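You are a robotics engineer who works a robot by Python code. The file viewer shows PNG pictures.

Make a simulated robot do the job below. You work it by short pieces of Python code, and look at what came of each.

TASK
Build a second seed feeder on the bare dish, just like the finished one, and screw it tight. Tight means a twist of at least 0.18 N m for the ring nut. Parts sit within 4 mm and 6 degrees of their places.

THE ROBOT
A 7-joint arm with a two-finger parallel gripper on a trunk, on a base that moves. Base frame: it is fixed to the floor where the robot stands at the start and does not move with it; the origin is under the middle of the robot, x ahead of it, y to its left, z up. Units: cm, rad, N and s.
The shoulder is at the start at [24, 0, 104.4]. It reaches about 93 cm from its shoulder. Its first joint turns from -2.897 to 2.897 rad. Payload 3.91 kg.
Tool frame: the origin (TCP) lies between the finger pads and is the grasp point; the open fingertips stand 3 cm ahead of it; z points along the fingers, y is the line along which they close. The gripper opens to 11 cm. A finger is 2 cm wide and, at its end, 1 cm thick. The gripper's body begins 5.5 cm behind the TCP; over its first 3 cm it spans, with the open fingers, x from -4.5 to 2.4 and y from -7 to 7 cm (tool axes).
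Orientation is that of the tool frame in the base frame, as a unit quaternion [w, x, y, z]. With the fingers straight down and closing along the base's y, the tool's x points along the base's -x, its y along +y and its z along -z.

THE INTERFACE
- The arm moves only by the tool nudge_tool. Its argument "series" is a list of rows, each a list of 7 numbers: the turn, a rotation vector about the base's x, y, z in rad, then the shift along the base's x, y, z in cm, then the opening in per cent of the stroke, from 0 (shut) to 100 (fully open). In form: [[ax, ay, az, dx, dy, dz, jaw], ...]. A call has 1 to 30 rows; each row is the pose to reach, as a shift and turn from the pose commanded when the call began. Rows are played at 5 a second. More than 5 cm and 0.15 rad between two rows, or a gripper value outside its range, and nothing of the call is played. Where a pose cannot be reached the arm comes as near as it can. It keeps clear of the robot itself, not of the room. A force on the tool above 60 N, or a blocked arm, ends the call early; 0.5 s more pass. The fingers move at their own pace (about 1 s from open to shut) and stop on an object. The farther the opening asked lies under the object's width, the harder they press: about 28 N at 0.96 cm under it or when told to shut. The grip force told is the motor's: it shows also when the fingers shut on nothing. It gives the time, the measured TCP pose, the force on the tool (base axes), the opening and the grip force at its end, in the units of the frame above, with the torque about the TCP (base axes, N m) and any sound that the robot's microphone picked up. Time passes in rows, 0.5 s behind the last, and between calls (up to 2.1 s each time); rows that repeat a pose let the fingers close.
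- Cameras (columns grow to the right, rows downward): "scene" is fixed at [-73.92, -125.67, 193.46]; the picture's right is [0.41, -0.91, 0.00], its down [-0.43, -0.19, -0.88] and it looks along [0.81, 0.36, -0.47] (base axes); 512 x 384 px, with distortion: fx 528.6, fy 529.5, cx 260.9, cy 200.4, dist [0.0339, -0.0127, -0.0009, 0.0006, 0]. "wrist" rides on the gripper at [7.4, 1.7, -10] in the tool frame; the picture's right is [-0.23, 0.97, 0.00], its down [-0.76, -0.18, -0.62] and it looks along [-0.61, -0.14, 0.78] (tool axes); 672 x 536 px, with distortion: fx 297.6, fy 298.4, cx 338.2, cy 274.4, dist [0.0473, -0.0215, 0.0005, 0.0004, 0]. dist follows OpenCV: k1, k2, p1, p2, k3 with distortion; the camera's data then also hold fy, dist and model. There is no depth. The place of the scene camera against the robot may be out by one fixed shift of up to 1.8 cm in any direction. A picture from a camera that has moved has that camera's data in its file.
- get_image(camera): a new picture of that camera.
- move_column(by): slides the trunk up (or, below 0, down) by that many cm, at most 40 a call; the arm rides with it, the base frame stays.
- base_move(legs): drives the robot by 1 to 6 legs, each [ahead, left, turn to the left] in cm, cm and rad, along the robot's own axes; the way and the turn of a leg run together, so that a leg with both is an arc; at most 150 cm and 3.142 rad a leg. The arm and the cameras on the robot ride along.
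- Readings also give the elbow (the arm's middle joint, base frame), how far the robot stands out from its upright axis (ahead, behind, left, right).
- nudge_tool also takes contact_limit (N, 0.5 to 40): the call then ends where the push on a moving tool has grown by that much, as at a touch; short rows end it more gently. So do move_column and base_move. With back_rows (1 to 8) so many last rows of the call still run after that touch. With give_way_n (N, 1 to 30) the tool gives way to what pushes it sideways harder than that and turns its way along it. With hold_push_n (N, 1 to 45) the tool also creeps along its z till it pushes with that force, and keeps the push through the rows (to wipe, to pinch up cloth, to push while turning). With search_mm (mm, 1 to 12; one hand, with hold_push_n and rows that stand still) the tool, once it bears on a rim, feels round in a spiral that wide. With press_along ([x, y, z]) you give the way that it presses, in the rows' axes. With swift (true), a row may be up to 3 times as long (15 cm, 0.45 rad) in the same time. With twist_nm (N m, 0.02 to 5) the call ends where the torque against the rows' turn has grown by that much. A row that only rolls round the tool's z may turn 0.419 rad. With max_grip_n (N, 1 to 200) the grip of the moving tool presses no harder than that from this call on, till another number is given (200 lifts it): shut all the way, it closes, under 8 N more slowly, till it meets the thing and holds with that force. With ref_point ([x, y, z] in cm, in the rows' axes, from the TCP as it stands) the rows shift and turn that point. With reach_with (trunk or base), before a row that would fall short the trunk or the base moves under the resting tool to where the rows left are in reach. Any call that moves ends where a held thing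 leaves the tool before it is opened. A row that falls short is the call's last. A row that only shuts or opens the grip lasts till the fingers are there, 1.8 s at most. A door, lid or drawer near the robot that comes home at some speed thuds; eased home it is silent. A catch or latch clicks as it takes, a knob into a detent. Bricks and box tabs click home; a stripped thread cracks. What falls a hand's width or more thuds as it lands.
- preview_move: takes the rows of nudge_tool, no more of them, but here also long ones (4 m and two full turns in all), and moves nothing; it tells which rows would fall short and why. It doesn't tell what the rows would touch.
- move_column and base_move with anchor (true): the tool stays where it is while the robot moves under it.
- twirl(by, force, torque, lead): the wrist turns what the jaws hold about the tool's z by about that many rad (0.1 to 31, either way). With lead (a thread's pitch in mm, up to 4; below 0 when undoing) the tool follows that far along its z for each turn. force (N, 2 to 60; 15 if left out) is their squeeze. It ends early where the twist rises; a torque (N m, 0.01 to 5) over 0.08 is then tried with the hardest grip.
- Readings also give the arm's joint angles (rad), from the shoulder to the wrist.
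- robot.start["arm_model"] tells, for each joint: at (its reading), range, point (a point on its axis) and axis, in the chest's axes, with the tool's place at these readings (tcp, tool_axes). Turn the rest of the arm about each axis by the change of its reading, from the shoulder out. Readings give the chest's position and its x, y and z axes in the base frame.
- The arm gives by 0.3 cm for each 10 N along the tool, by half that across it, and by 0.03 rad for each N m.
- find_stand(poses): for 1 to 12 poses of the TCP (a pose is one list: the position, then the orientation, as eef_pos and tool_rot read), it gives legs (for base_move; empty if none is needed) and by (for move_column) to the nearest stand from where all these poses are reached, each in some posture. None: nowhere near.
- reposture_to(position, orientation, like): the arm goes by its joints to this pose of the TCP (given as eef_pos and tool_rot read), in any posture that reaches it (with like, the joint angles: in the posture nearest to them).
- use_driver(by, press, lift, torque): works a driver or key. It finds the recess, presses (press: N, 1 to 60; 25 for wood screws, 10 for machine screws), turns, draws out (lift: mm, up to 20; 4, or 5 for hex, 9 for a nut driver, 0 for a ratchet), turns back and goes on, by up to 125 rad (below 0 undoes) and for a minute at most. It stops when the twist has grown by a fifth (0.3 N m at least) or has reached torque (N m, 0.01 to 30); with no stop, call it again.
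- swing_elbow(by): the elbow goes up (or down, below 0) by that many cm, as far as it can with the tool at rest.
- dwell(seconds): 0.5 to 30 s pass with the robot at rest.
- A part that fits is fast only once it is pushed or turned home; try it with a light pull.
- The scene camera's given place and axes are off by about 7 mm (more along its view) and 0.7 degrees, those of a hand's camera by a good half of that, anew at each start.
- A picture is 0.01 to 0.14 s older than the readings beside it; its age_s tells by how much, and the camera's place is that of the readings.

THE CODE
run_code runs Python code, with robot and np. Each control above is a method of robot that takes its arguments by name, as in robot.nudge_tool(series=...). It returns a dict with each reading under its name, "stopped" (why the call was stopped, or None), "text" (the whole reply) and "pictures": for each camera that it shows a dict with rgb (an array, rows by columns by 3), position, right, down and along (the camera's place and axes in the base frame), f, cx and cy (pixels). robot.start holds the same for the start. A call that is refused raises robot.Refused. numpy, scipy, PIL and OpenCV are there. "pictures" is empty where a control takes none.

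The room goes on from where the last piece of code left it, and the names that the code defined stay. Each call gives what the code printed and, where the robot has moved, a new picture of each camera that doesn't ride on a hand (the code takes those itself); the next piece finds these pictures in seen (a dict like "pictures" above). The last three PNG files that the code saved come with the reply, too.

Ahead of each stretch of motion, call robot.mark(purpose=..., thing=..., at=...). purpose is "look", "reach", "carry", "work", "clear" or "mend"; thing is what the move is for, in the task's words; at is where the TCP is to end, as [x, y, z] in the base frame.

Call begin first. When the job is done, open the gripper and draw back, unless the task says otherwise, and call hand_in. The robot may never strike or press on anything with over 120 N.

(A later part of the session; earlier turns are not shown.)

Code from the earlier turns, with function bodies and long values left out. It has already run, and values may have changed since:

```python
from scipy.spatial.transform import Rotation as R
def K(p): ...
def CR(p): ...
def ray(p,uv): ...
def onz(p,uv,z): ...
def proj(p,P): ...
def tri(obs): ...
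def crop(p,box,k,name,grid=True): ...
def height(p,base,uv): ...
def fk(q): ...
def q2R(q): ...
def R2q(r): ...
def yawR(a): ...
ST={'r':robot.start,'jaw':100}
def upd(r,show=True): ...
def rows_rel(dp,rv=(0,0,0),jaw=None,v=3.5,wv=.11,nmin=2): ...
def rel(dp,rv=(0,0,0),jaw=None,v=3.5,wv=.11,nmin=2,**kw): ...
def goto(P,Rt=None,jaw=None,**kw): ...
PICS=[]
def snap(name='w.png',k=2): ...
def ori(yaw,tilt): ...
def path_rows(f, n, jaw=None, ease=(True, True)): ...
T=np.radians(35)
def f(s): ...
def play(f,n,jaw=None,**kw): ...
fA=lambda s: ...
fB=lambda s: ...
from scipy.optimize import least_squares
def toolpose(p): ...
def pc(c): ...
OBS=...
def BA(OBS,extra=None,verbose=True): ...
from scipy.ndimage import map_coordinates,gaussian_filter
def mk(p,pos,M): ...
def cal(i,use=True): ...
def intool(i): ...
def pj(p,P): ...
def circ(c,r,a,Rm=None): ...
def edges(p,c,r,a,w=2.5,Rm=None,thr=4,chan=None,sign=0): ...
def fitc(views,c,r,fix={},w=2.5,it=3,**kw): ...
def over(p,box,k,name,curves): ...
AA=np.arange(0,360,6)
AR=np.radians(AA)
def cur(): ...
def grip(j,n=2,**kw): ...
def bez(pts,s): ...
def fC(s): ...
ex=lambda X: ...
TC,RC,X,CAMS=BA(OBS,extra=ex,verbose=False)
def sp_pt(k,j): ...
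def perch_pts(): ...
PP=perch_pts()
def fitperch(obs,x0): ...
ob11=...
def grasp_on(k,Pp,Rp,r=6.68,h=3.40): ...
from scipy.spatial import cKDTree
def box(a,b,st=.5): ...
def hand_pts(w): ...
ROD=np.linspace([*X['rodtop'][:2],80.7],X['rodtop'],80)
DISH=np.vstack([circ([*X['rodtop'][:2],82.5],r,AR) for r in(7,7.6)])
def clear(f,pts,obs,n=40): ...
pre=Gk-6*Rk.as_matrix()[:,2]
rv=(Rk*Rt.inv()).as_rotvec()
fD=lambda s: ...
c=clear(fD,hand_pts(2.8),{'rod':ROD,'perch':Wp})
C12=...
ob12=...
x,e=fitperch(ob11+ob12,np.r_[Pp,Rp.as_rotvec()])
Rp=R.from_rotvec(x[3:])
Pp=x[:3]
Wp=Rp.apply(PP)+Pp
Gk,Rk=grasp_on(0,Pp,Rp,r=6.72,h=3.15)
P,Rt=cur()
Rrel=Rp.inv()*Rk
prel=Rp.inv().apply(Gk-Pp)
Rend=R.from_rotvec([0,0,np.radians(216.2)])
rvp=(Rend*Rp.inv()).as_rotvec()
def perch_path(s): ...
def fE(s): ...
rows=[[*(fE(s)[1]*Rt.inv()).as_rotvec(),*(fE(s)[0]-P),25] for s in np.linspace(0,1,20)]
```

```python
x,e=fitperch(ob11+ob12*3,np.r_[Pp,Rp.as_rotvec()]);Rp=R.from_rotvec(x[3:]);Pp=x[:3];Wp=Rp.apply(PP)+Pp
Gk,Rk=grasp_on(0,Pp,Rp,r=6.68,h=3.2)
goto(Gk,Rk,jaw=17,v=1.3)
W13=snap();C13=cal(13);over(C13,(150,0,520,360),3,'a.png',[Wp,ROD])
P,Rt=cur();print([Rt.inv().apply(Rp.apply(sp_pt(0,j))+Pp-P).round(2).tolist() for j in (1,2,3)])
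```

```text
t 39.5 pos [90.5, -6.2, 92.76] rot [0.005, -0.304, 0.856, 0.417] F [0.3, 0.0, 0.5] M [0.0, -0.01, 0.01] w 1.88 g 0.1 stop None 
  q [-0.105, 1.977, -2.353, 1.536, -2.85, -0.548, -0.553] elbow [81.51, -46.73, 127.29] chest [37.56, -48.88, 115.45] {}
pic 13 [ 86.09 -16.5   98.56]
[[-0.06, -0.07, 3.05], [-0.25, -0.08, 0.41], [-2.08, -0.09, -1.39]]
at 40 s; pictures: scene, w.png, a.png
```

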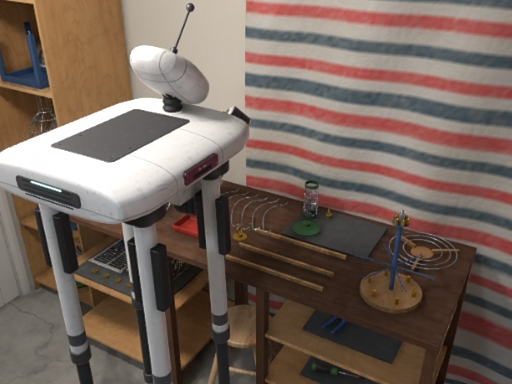

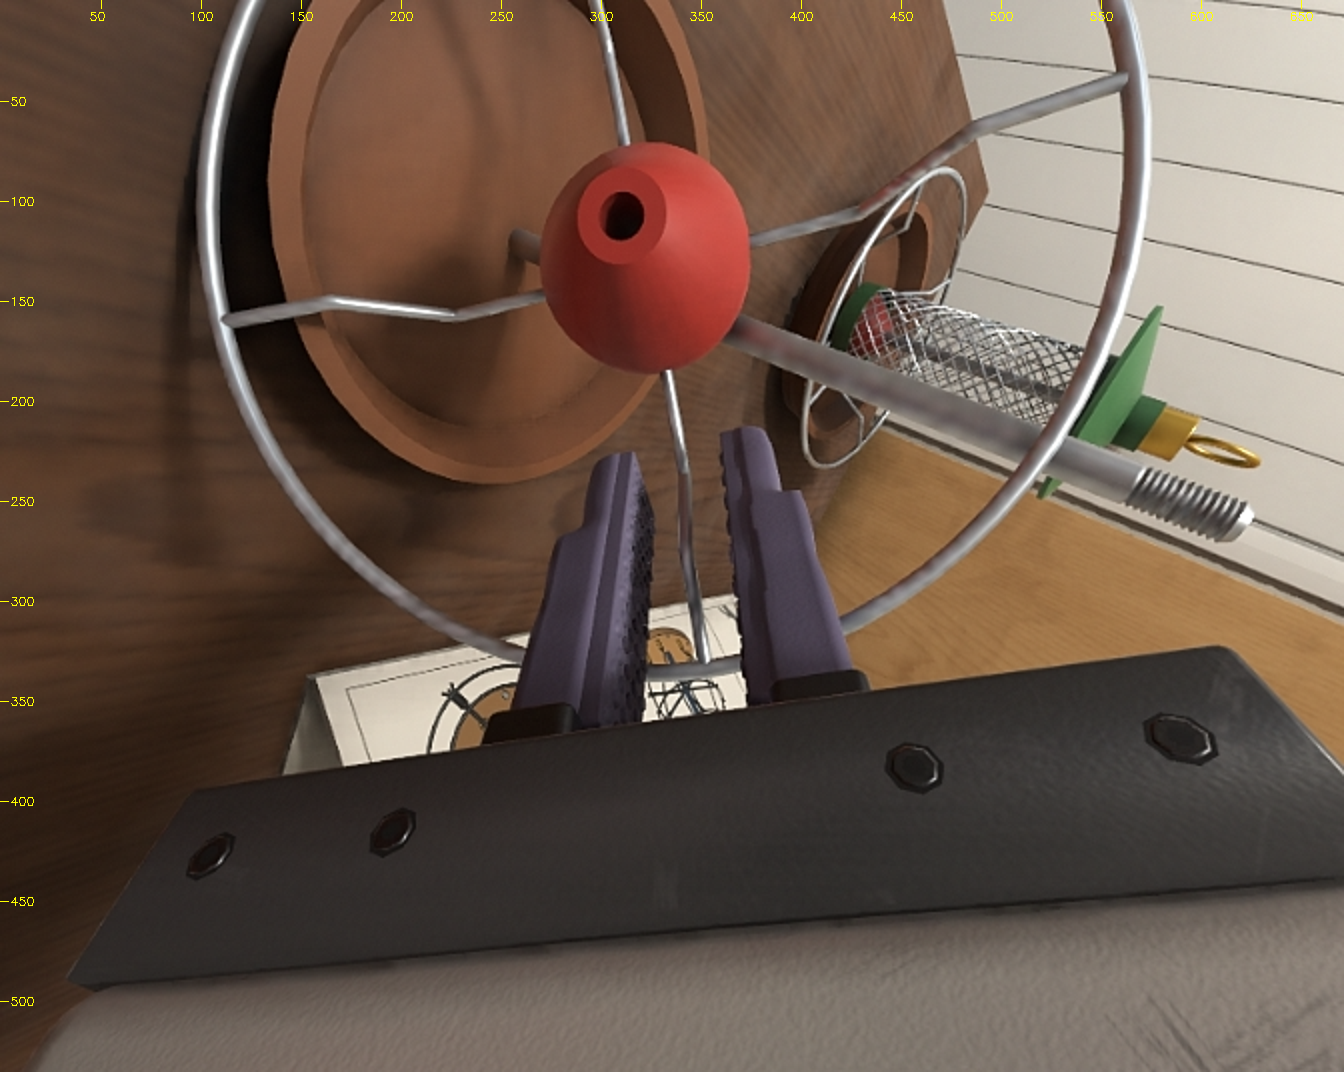

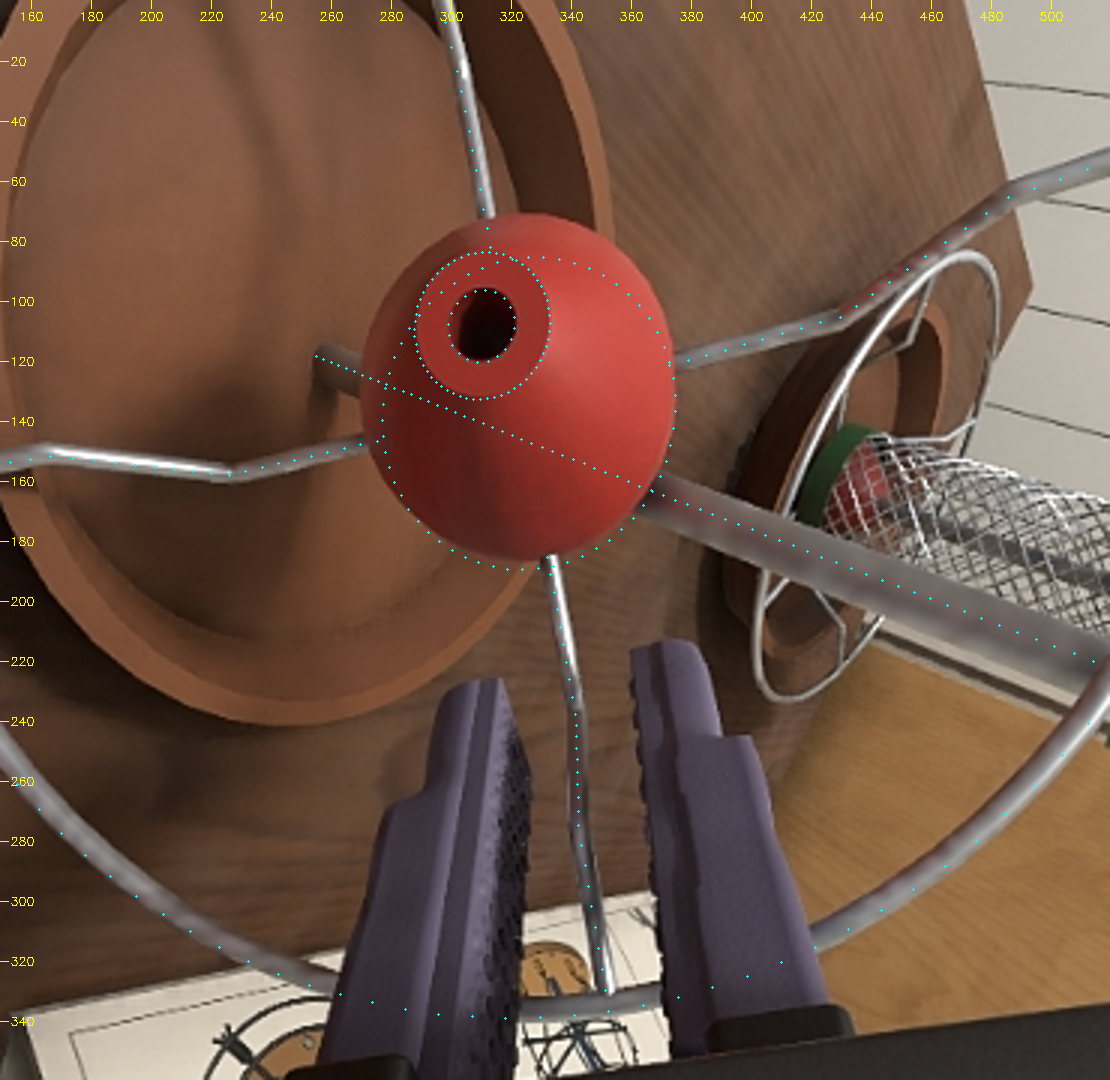

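```python
crop(C13,(550,220,640,285),12,'c.png')
grip(0)
W14=snap('a.png')
P,Rt=cur();Rrel=Rp.inv()*Rt;prel=Rp.inv().apply(P-Pp);rvp=(Rend*Rp.inv()).as_rotvec()
def perch_path(s):
    k=np.clip((s-.06)/.9,0,1)
    return bez([Pp,Pp+[-2,-10,5],[87,-27,111],[86.37,-2.34,104]],s),R.from_rotvec(rvp*k)*Rp
c=clear(lambda s:perch_path(.12+.88*s),PP,{'rod':ROD,'dish':DISH},60);print(c,clear(fE,hand_pts(.3),{'rod':ROD}))
rows=np.array(path_rows(fE,30));print(np.linalg.norm(np.diff(rows[:,:3],axis=0),axis=1).max())
pv=robot.preview_move(series=rows.tolist())['text'];print(pv)
if pv.startswith('every') and c['rod'][0]>2 and ST['r']['width']>.15:
    play(fE,30);W15=snap()
```

```text
t 40.5 pos [90.49, -6.2, 92.77] rot [0.005, -0.304, 0.856, 0.417] F [-0.3, -0.6, 0.5] M [0.02, 0.01, -0.01] w 0.28 g 27.7 stop None 
  q [-0.105, 1.977, -2.353, 1.536, -2.85, -0.55, -0.553] elbow [81.51, -46.73, 127.29] chest [37.56, -48.87, 115.45] {}
pic 14 [ 86.08 -16.5   98.57]
{'rod': (3.92, 0.0), 'dish': (3.65, 0.0), 'zmin': 82.7} {'rod': (2.59, 0.0), 'zmin': 89.7}
0.1416484428660976
every row is in reach
t 47.0 pos [81.0, -6.4, 107.09] rot [-0.095, 0.906, 0.299, 0.285] F [-0.7, -0.7, -1.3] M [-0.01, 0.08, 0.01] w 0.28 g 27.7 stop None 
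  q [-0.042, 1.805, -1.487, 2.016, -1.923, 1.417, 1.396] elbow [82.6, -47.64, 123.93] chest [37.66, -48.93, 115.48] {}
pic 15 [ 82.25  -7.57 119.64]
at 47 s; pictures: scene, c.png, a.png, w.png
```

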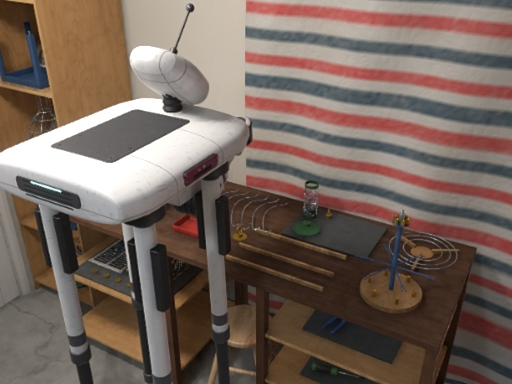

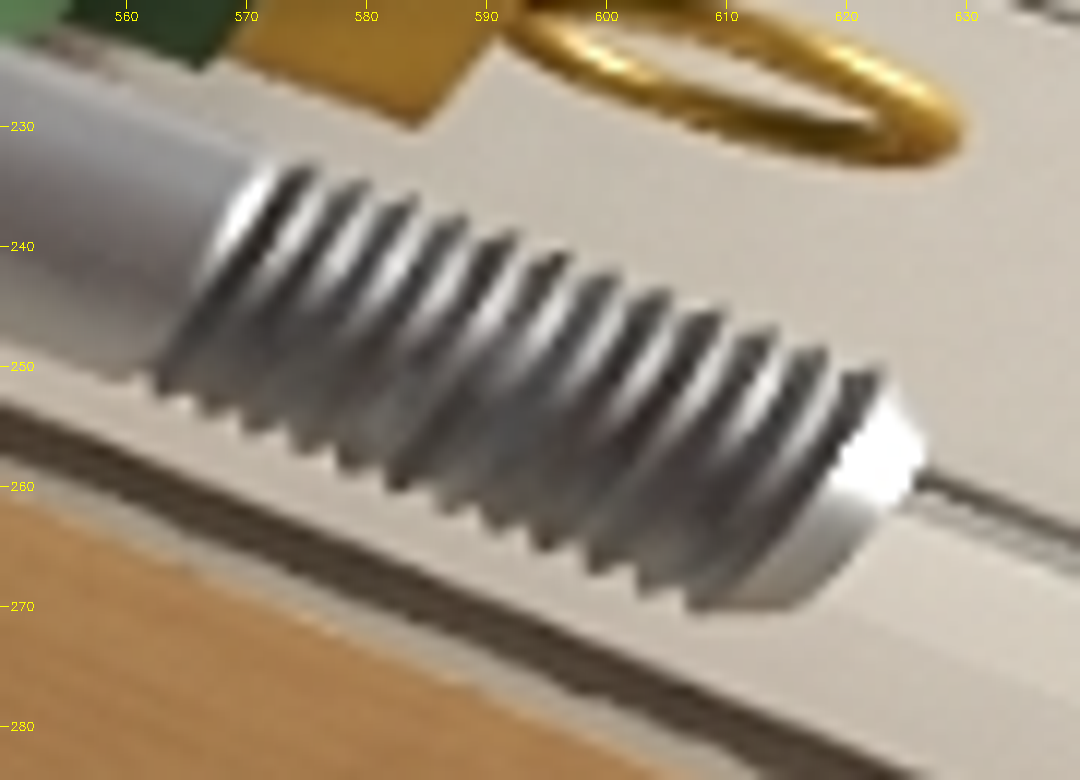

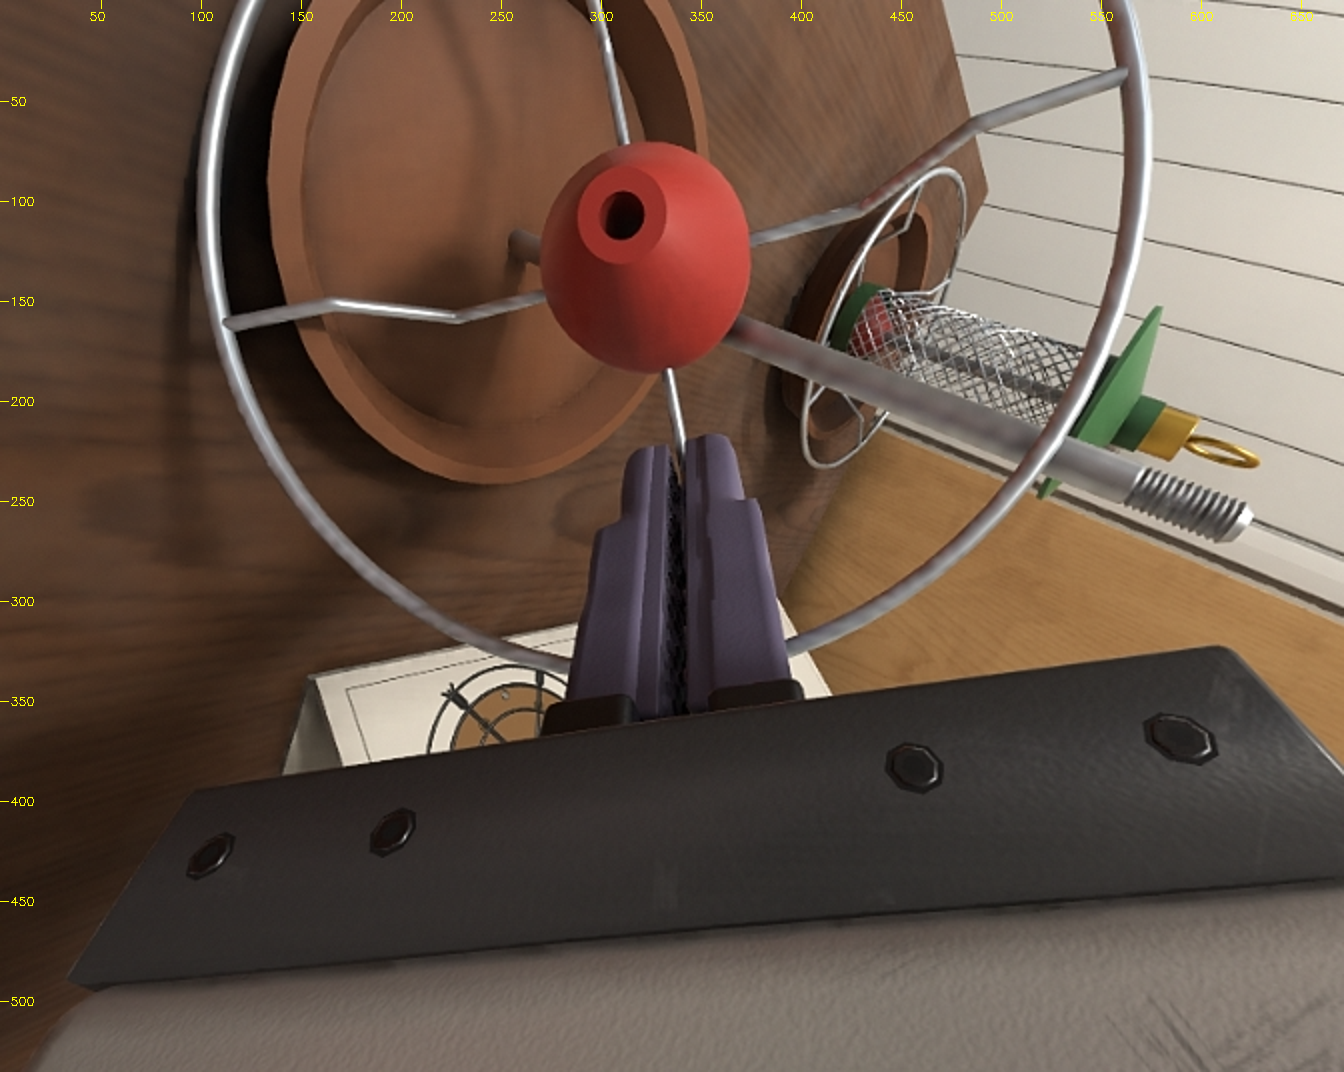

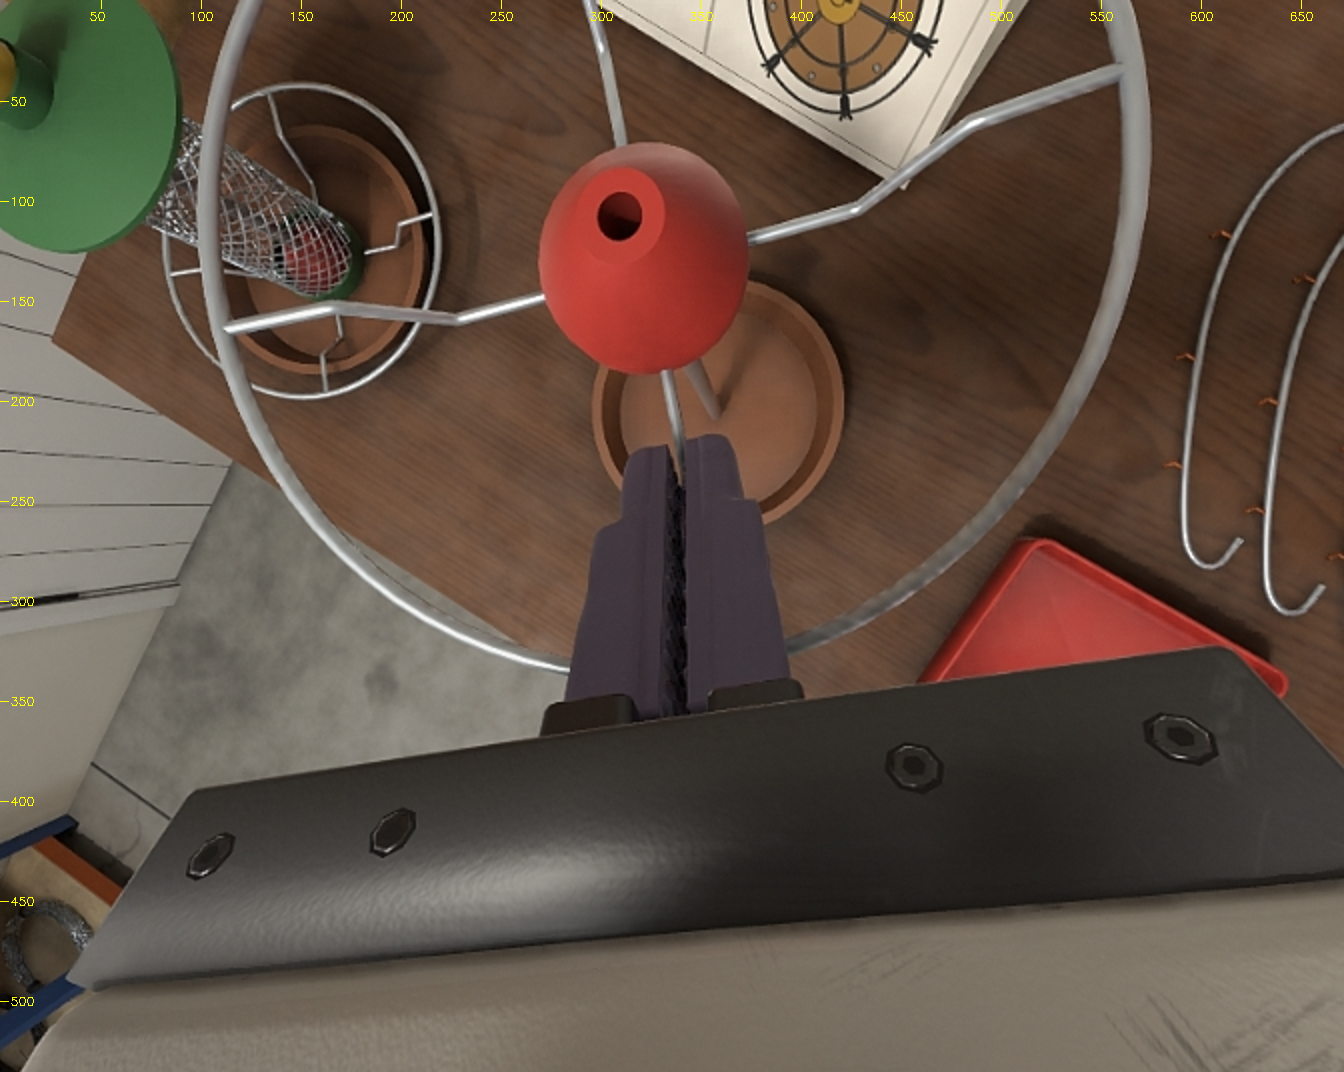

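```python
def find_edges(p,uv,n,w=2.5,thr=6,chan=None,sign=0):
    t=np.c_[-n[:,1],n[:,0]];s=np.arange(-w,w+.01,.1);im=p['rgb'].astype(float)
    if chan is not None: im=(im@np.array(chan,float))[:,:,None]
    def smp(ss):
        q=uv[:,None,:]+ss[None,:,None]*n[:,None,:]
        return np.array([sum(map_coordinates(im[:,:,k],[q[...,1]+e*t[:,1:2],q[...,0]+e*t[:,0:1]],order=1,mode='nearest') for e in(-.8,0,.8))/3 for k in range(im.shape[2])])
    dd=smp(s+.7)-smp(s-.7);g=np.linalg.norm(dd,axis=0) if sign==0 else sign*dd.sum(0)
    g=gaussian_filter(g,(0,3),mode='nearest');m=g.argmax(1)
    ok=(m>0)&(m<len(s)-1)&(g.max(1)>thr)&(uv[:,0]>4)&(uv[:,0]<667)&(uv[:,1]>4)&(uv[:,1]<531)
    return uv+s[m][:,None]*n,ok
def fit_sil(model,x0,ws=(4,2.5,1.5),prior=None,**kw):
    # model(x)-> list of (cam, pts3d, pts3d_outward)
    x=np.array(x0,float)
    for w in ws:
        E=[]
        for c,A,B in model(x):
            uv=pj(c,A);n=pj(c,B)-uv;n/=np.linalg.norm(n,axis=1)[:,None]
            q,ok=find_edges(c,uv,n,w,**kw);E.append((q,n,ok))
        def res(y):
            L=[((pj(c,A)-q)*n).sum(1)[ok] for (c,A,B),(q,n,ok) in zip(model(y),E)]
            if prior: L.append(prior(y))
            return np.concatenate(L)
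        s=least_squares(res,x,loss='soft_l1',f_scale=.3,x_scale='jac');x=s.x
    return x,round(float(np.median(abs(s.fun))),2),[int(e[2].sum()) for e in E]
def circ_sil(c,ctr,r,a,Rm=None,rw=0):
    a=np.radians(np.array(a,float));A=circ(ctr,r,a,Rm);t=circ(ctr,r,a+.001,Rm)-A
    m=np.cross(t,A-c['position']);m/=np.linalg.norm(m,axis=1)[:,None];m*=np.sign((m*(A-ctr)).sum(1))[:,None]
    return c,A+rw*m,A+(rw+(.01 if rw>=0 else -.01))*m
def perch_model(c,Pp,Rp,g):
    aa=np.r_[22:112:3,248:340:3];top=Pp+Rp.apply([0,0,3.07]);rc=Pp+Rp.apply([0,0,g[1]])
    return [circ_sil(c,rc,g[0],aa,Rp,g[2]),circ_sil(c,rc,g[0],aa,Rp,-g[2]),circ_sil(c,top,.443,AA,Rp)]
OBS['rodtop'][10]=(276.2,162.6);OBS['rodtop'][13]=(621.3,263.8);OBS['rodtop'][12]=(528,190.3)
for i,aa in [(10,np.r_[-40:40:4,95:170:4]),(15,np.r_[110:160:3,245:375:3]),(12,np.r_[-70:40:4]),(13,np.r_[-70:40:4])]:
    c=cal(i)
    if i<12 or i==15:
        o=fitc([(c,aa)],[86.38,-2.34,82.55],7.58,fix={2:82.55},w=3);print(i,o);OBS['dishc'][i]=tuple(pj(c,o[0][:3])[0])
TC,RC,X,CAMS=BA(OBS,extra=ex,verbose=True)
# shape from the mat views
R0=R.from_rotvec([0,0,np.radians(126.2)])
m=lambda x:sum([perch_model(cal(i),x[:3],R.from_rotvec([x[3],x[4],0])*R0,x[5:]) for i in(4,5,6)],[])
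xs,*e=fit_sil(m,[99.75,-86.76,80.65,0,0,9.15,3.07,.21]);print(xs,e);GP=xs[5:]
C15=cal(15)
m=lambda x:perch_model(C15,x[:3],R.from_rotvec([x[3],x[4],0])*Rend,GP)
xp,*e=fit_sil(m,[86.37,-2.34,104,0,0],ws=(5,4,3,2,1.5));print(xp,e,X['rodtop'])
over(C15,(90,0,590,360),3,'a.png',[(R.from_rotvec([xp[3],xp[4],0])*Rend).apply(PP)+xp[:3],np.linspace([*X['rodtop'][:2],80.7],X['rodtop'],40)])
```

```text
10 (array([86.388, -2.337, 82.55 ,  7.581]), 0.09, [35])
15 (array([86.371, -2.241, 82.55 ,  7.592]), 0.08, [60])
cost 32.15259432298777 109 dt [-0.022 -0.093  0.698] dr [0.31  0.027 0.283] fx [0.984 2.845] sd [0.055 0.024 0.094 0.001 0.001 0.001 0.051 0.091]
[[ 0.018  0.032  0.048  0.582 -0.807  0.056]
 [ 0.001 -0.004 -0.003 -0.715 -0.041 -0.142]
 [-0.015 -0.009 -0.023 -0.131  0.595  0.072]
 [-0.011  0.027  0.009 -0.013  0.178  0.171]
 [ 0.018 -0.049 -0.042 -0.146 -0.279 -0.365]
 [ 0.035  0.03   0.03  -0.098 -0.065  0.348]
 [-0.019  0.003 -0.001  0.191 -0.111 -0.232]
 [-0.012 -0.013 -0.007 -0.076  0.073  0.048]
 [ 0.007  0.005  0.001  0.086  0.051 -0.01 ]
 [ 0.01   0.001  0.004  0.012  0.022 -0.035]
 [-0.036  0.003 -0.011 -0.026 -0.119  0.047]
 [ 0.006 -0.027 -0.003 -0.263 -0.051 -0.066]]
rodtop [ 86.391  -2.324 100.271] [0.1, 0.4, 0.1, 0.1, 0.1, 0.1]
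roofhole [ 97.317 -69.458  84.216] [0.0, 0.2, 0.1, 0.1]
conehole [ 99.77  -86.78   83.731] [0.4, 0.6, 0.4, 0.3, 0.2]
L_low [103.71  -83.878  81.18 ] [0.4, 0.3, 0.3, 0.9, 0.5, 0.3]
L_up [105.127 -82.874  83.301] [0.4, 0.4, 0.0, 0.3, 0.6, 0.5]
L_ring [107.147 -81.356  83.63 ] [0.1, 0.4, 0.1, 0.4, 0.4]
R_low [ 95.764 -89.686  81.15 ] [0.1, 0.3, 0.2, 0.2]
R_up [ 94.408 -90.744  83.335] [0.4, 0.3, 0.2, 0.3]
R_ring [ 92.358 -92.137  83.769] [0.3, 0.2, 0.2]
F_ring [105.173 -94.108  83.712] [0.4, 0.2, 0.2]
N_ring [ 94.348 -79.393  83.725] [0.3, 0.7, 0.1, 0.4, 0.1]
N_up [ 95.869 -81.492  83.307] [0.2, 0.2, 0.2]
N_low [ 96.85  -82.799  81.32 ] [0.2, 0.2, 0.3]
matc [ 91.067 -61.29   80.476] [0.8, 0.1, 1.4, 0.5]
matc2 [ 87.627 -96.015  80.664] [0.1, 0.3, 0.2]
tblc [70.6   44.273 80.163] [1.5, 0.3, 0.6]
dishc [86.392 -2.324 82.596] [0.4, 0.4, 0.2, 0.1, 0.2, 0.3]
[[0.8, -0.1], [-0.1, 1.0], [-0.9, -0.7], [-1.0, 0.3], [0.5, -0.4], [-1.2, -0.0]]
[ 99.791 -86.802  80.63   -0.003  -0.002   9.156   2.978   0.165] [0.2, [56, 45, 60, 59, 56, 60, 50, 44, 60]]
[ 86.387  -2.358 103.994   0.     -0.014] [0.21, [56, 45, 60]] [ 86.391  -2.324 100.271]
at 47 s; pictures: a.png
```

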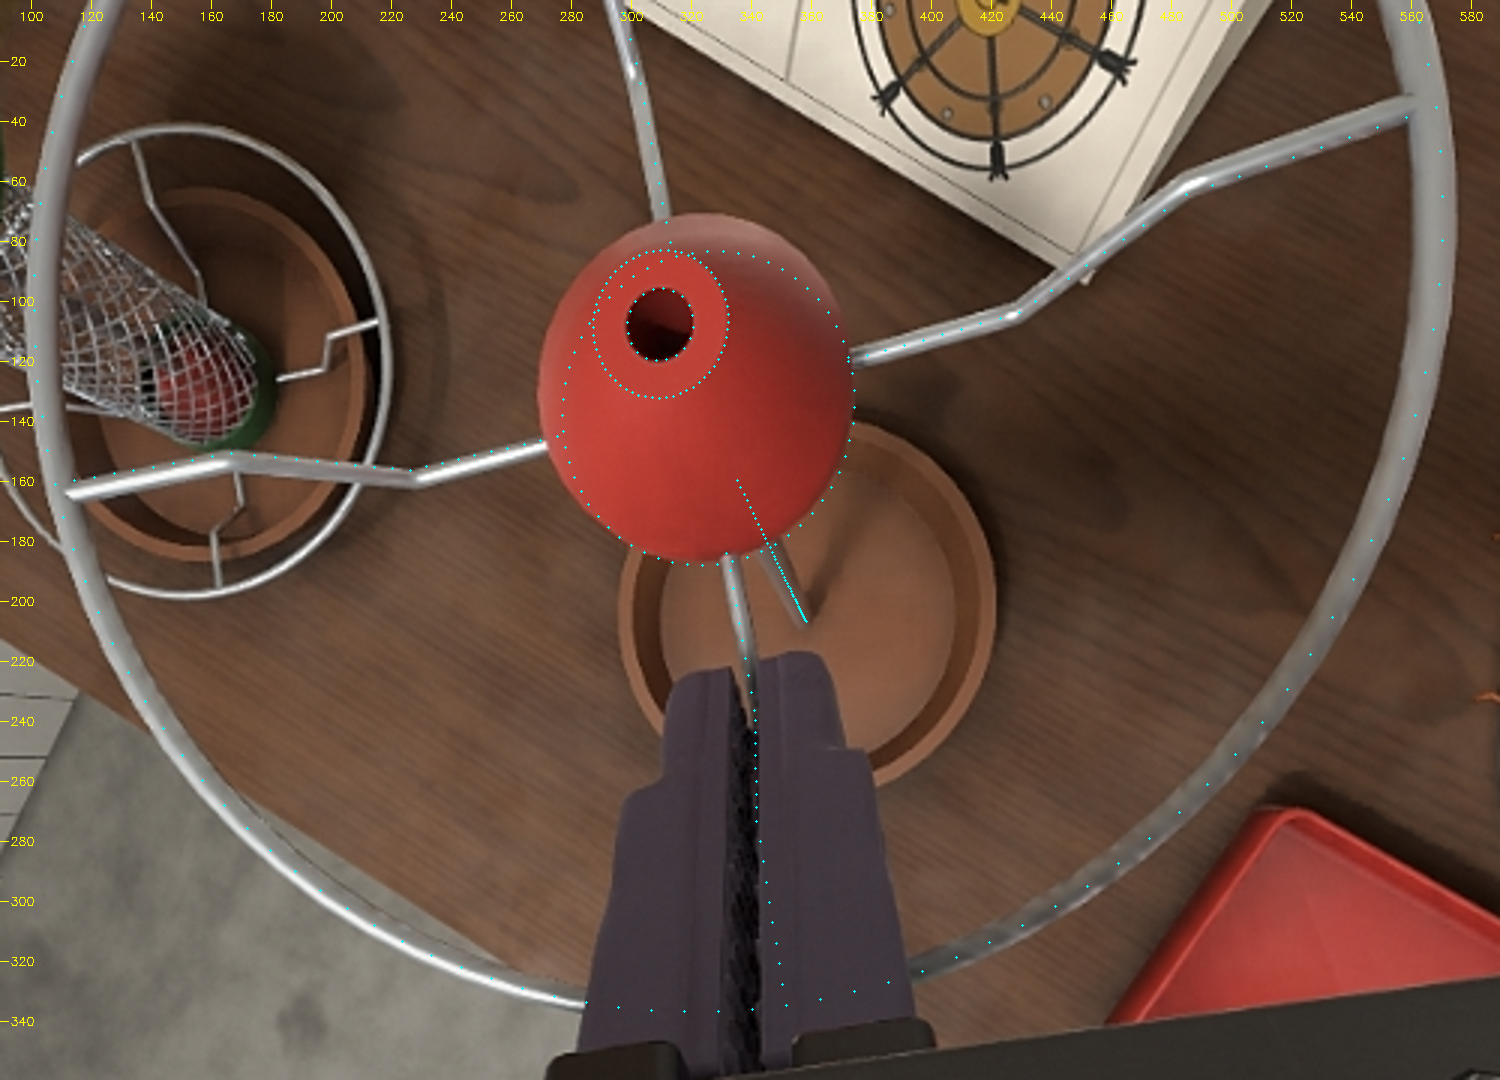

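```python
def pobs(c,L): return [(c,m,uv) for m,uv in zip([sp_pt(1,1),sp_pt(1,2),sp_pt(1,3),sp_pt(3,1),sp_pt(3,2),sp_pt(3,3),sp_pt(2,1),np.array([0,0,3.07])],L)]
L15=[(428,104.7),(486.5,60.3),(565.5,33),(228.3,159.3),(166,153.7),(108.5,165),(300.5,24),(309.5,107.6)]
L9=[(428.5,110.5),(485.5,68.7),(562,45),(231.8,161.6),(171.5,156.3),(114.5,167),(303.5,31),(312.8,113.2)]
m=lambda x:sum([perch_model(cal(i),x[:3],R0,[x[3],x[4],.21]) for i in(4,5,6)],[])
xs,*e=fit_sil(m,[99.77,-86.78,80.65,9.15,3.05],ws=(2,1.5,1.5));print(xs,e);GP=[xs[3],xs[4],.21]
C6=cal(6);C9=cal(9);print('expect9',C9['position']+CR(C9)@((xs[:3]+[-.048,-.017,0]-C6['position'])@CR(C6)),CR(C9)@CR(C6)[2])
for c,L,p0_ in((C9,L9,[90.95,-8.9,102.56]),(C15,L15,[86.37,-2.34,104])):
    x,e=fitperch(pobs(c,L),np.r_[p0_,Rend.as_rotvec()]);print(x[:3],R.from_rotvec(x[3:]).apply([0,0,1]),e.round(1))
    m=lambda x:perch_model(c,x[:3],R.from_rotvec([x[3],x[4],0])*Rend,GP)
    n=R.from_rotvec(x[3:]).apply([0,0,1])
    xp,*e=fit_sil(m,[*x[:3],-n[1],n[0]],ws=(3,2,1.5,1.5));print('  sil',xp[:3],[xp[4].round(4),-xp[3].round(4)],e)
```

```text
[ 99.778 -86.774  80.665   9.132   3.02 ] [0.22, [56, 42, 60, 54, 55, 60, 0, 48, 60]]
expect9 [ 90.979  -8.889 102.551] [-0.006  0.003  1.   ]
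[ 90.977  -8.909 102.471] [0.006 0.002 1.   ] [ 0.7 -0.9 -2.   2.5  0.7 -1.8 -1.5  0.3  1.  -0.  -0.6 -0.4  0.6 -0.
  1.   0.3]
  sil [ 91.004  -8.874 102.439] [np.float64(-0.0025), np.float64(0.0087)] [0.34, [49, 49, 60]]
[ 86.329  -2.404 103.978] [0.008 0.004 1.   ] [ 1.1 -1.4 -2.   1.9  0.9 -1.1 -1.6 -0.   1.2 -0.1 -0.6 -0.3  0.1  0.5
  0.8  0.3]
  sil [ 86.375  -2.361 103.938] [np.float64(-0.0055), np.float64(0.0069)] [0.25, [51, 44, 60]]
at 47 s; pictures: none, as the robot has not moved
```

```python
robot.mark(purpose='carry',thing='perch ring with the seed cone',at=[81.0,-6.3,84.2])
hub_c=(np.array([86.34,-2.38,104.05])-C15['position'])@CR(C15);up_c=np.array([-.0065,.003,1])@CR(C15)
rel([.07,.046,-3.1],rv=[.003,.0065,0],v=1.0,contact_limit=3)
def loc(aa=np.r_[110:160:3,245:375:3]):
    global TC,RC,X,CAMS
    i=len(PICS)-1;c=cal(i);o=fitc([(c,aa)],[*X['dishc'][:2],82.55],7.58,fix={2:82.55},w=3);print(o);OBS['dishc'][i]=tuple(pj(c,o[0][:3])[0])
    TC,RC,X,CAMS=BA(OBS,extra=ex,verbose=False);return cal(i)
W16=snap();C16=loc(np.r_[110:155:3,250:370:3])
H=C16['position']+CR(C16)@hub_c;print(H,CR(C16)@up_c,X['rodtop'])
print(fitc([(C16,AA)],H+3.07*CR(C16)@up_c,.44,fix={2:H[2]+3.07}))
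```

```text
t 48.6 pos [81.16, -6.4, 104.04] rot [-0.098, 0.906, 0.297, 0.284] F [0.7, -0.2, -1.0] M [-0.05, 0.07, 0.01] w 0.28 g 27.9 stop None 
  q [-0.038, 1.765, -1.543, 2.032, -1.986, 1.384, 1.424] elbow [83.22, -47.64, 122.33] chest [37.66, -48.92, 115.48] {}
pic 16 [ 82.48  -7.8  116.53]
(array([86.437, -2.322, 82.55 ,  7.581]), 0.09, [55])
[ 86.509  -2.419 100.978] [-0.002 -0.003  1.   ] [ 86.394  -2.326 100.271]
(array([ 86.507,  -2.447, 104.048,   0.445]), 0.01, [60])
at 49 s; pictures: scene, w.png
```

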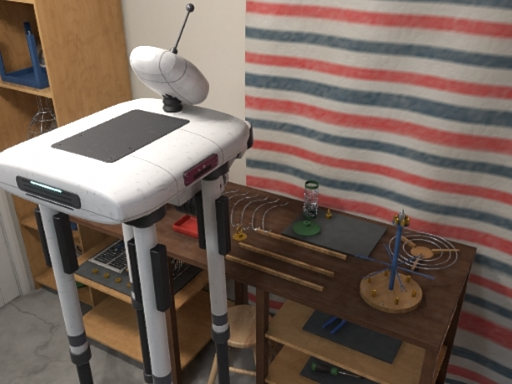

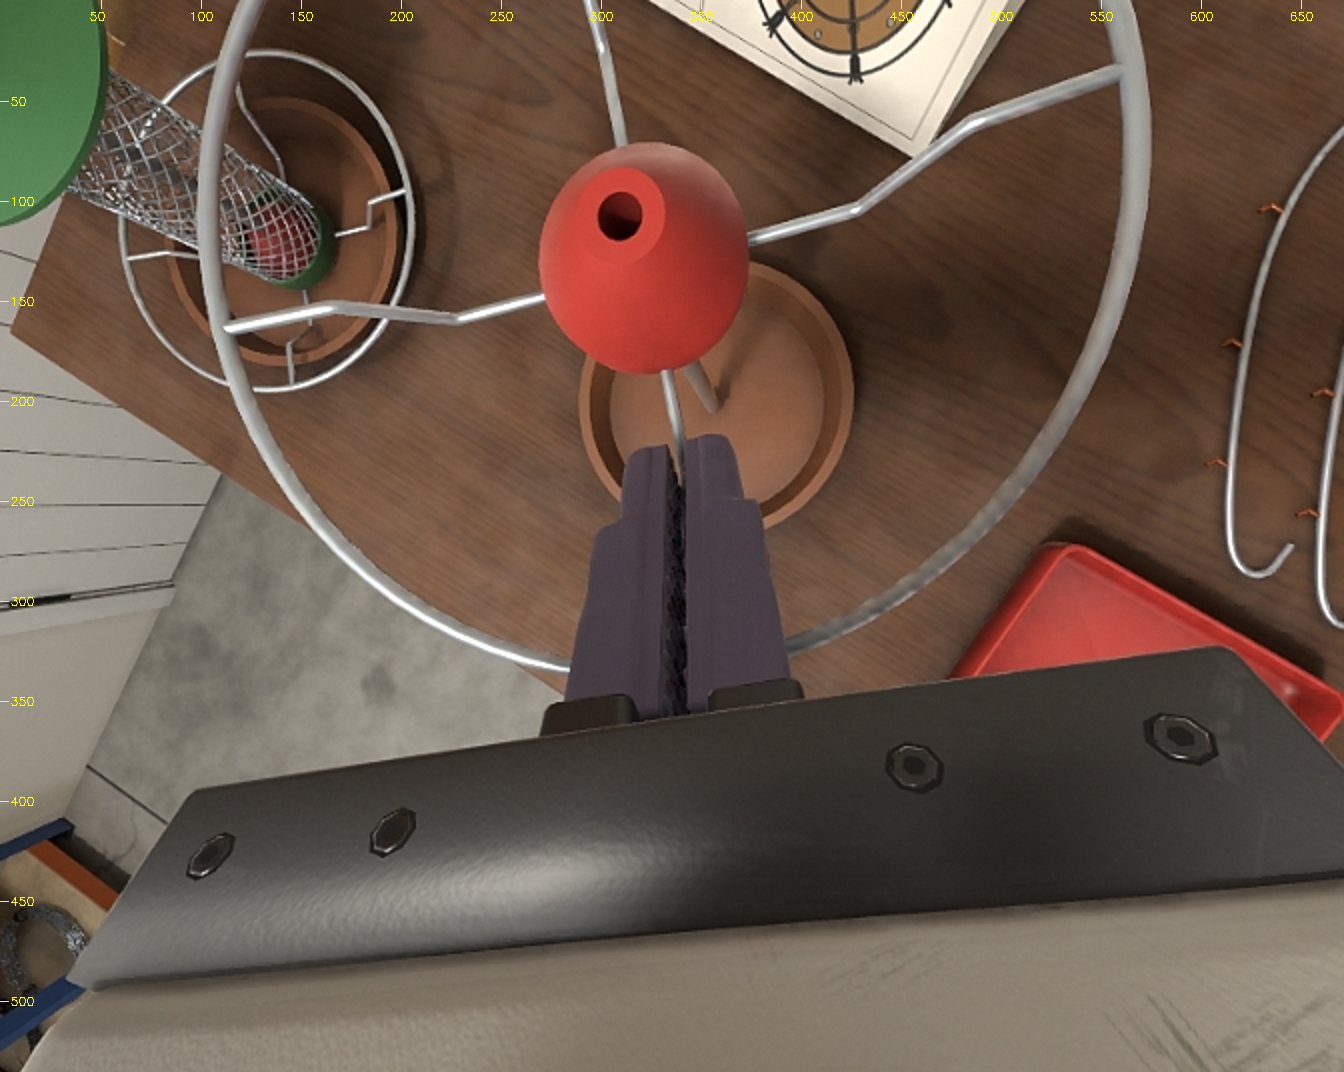

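```python
rows=[[0,0,0,-.07,.06,-.15,0],[0,0,0,-.11,.10,-.3,0]]+[[0,0,0,-.11,.10,-float(z),0] for z in np.arange(.45,2.3,.2)]
upd(robot.nudge_tool(series=rows,contact_limit=2.5))
W17=snap();C17=loc(np.r_[110:155:3,250:370:3])
H=C17['position']+CR(C17)@hub_c;print(H,CR(C17)@up_c,X['rodtop'])
print(fitc([(C17,AA)],H+3.07*CR(C17)@up_c,.44,fix={2:H[2]+3.07}))
```

```text
t 50.6 pos [81.08, -6.24, 103.02] rot [-0.097, 0.907, 0.297, 0.283] F [-0.8, 0.3, -1.8] M [-0.07, 0.06, 0.01] w 0.28 g 28.1 stop stopped in row 7: the force on the tool changed by as much as was asked; the commanded pose now lies on the row's line, as far along as the tool got 
  q [-0.045, 1.751, -1.562, 2.033, -2.007, 1.379, 1.436] elbow [83.05, -47.5, 122.02] chest [37.66, -48.93, 115.48] {}
pic 17 [ 82.46  -7.53 115.44]
(array([86.457, -2.282, 82.55 ,  7.583]), 0.09, [55])
[86.43  -2.266 99.916] [-0.    -0.002  1.   ] [ 86.398  -2.326 100.275]
(array([ 86.437,  -2.296, 102.986,   0.445]), 0.01, [60])
at 51 s; pictures: scene, w.png
```

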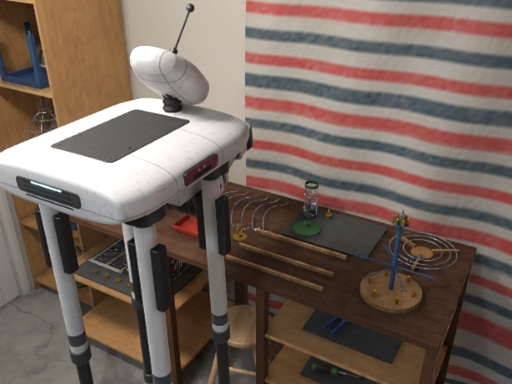

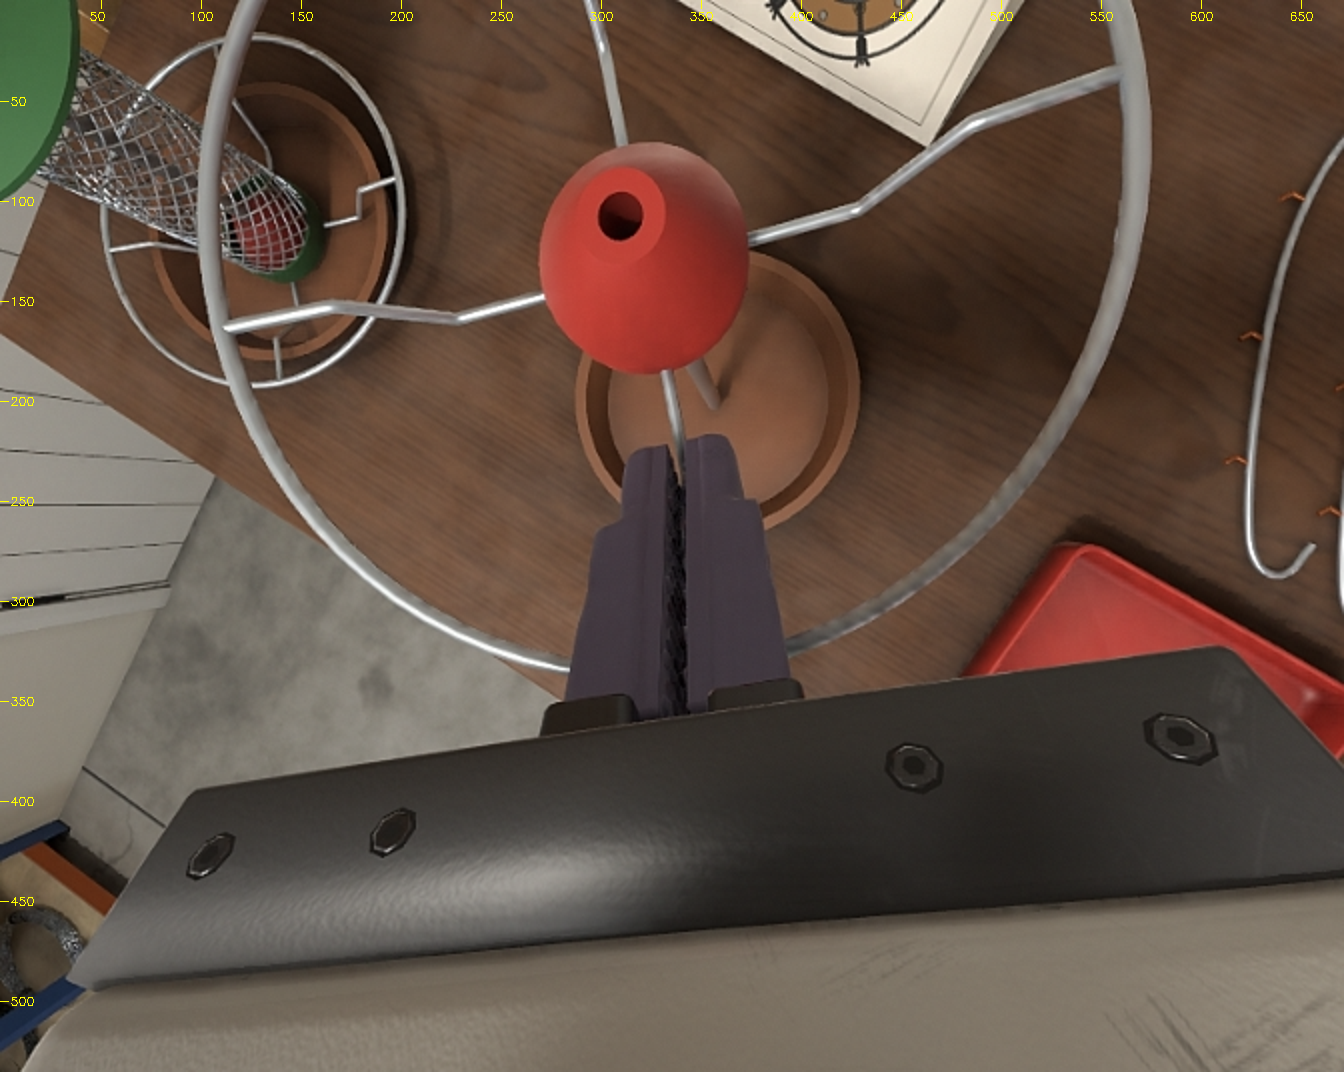

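```python
rows=[[0,0,0,-.02,-.03,-float(z),0] for z in np.r_[.15,.35,.6,np.arange(.9,4,.4)]]
upd(robot.nudge_tool(series=rows,contact_limit=4))
W18=snap();C18=loc(np.r_[110:150:3,255:365:3])
H=C18['position']+CR(C18)@hub_c;print(H,CR(C18)@up_c,X['rodtop'])
crop(C18,(260,60,380,190),8,'a.png')
```

```text
t 53.3 pos [80.92, -6.29, 99.39] rot [-0.097, 0.906, 0.298, 0.284] F [-1.0, -1.4, -0.2] M [-0.06, 0.1, -0.02] w 0.28 g 27.9 stop None 
  q [-0.056, 1.705, -1.632, 2.042, -2.086, 1.353, 1.473] elbow [83.08, -47.07, 120.1] chest [37.66, -48.94, 115.48] {}
pic 18 [ 82.35  -7.56 111.93]
(array([86.357, -2.308, 82.55 ,  7.58 ]), 0.11, [49])
[86.329 -2.266 96.326] [-0.002 -0.001  1.   ] [ 86.394  -2.323 100.275]
at 53 s; pictures: scene, w.png, a.png
```

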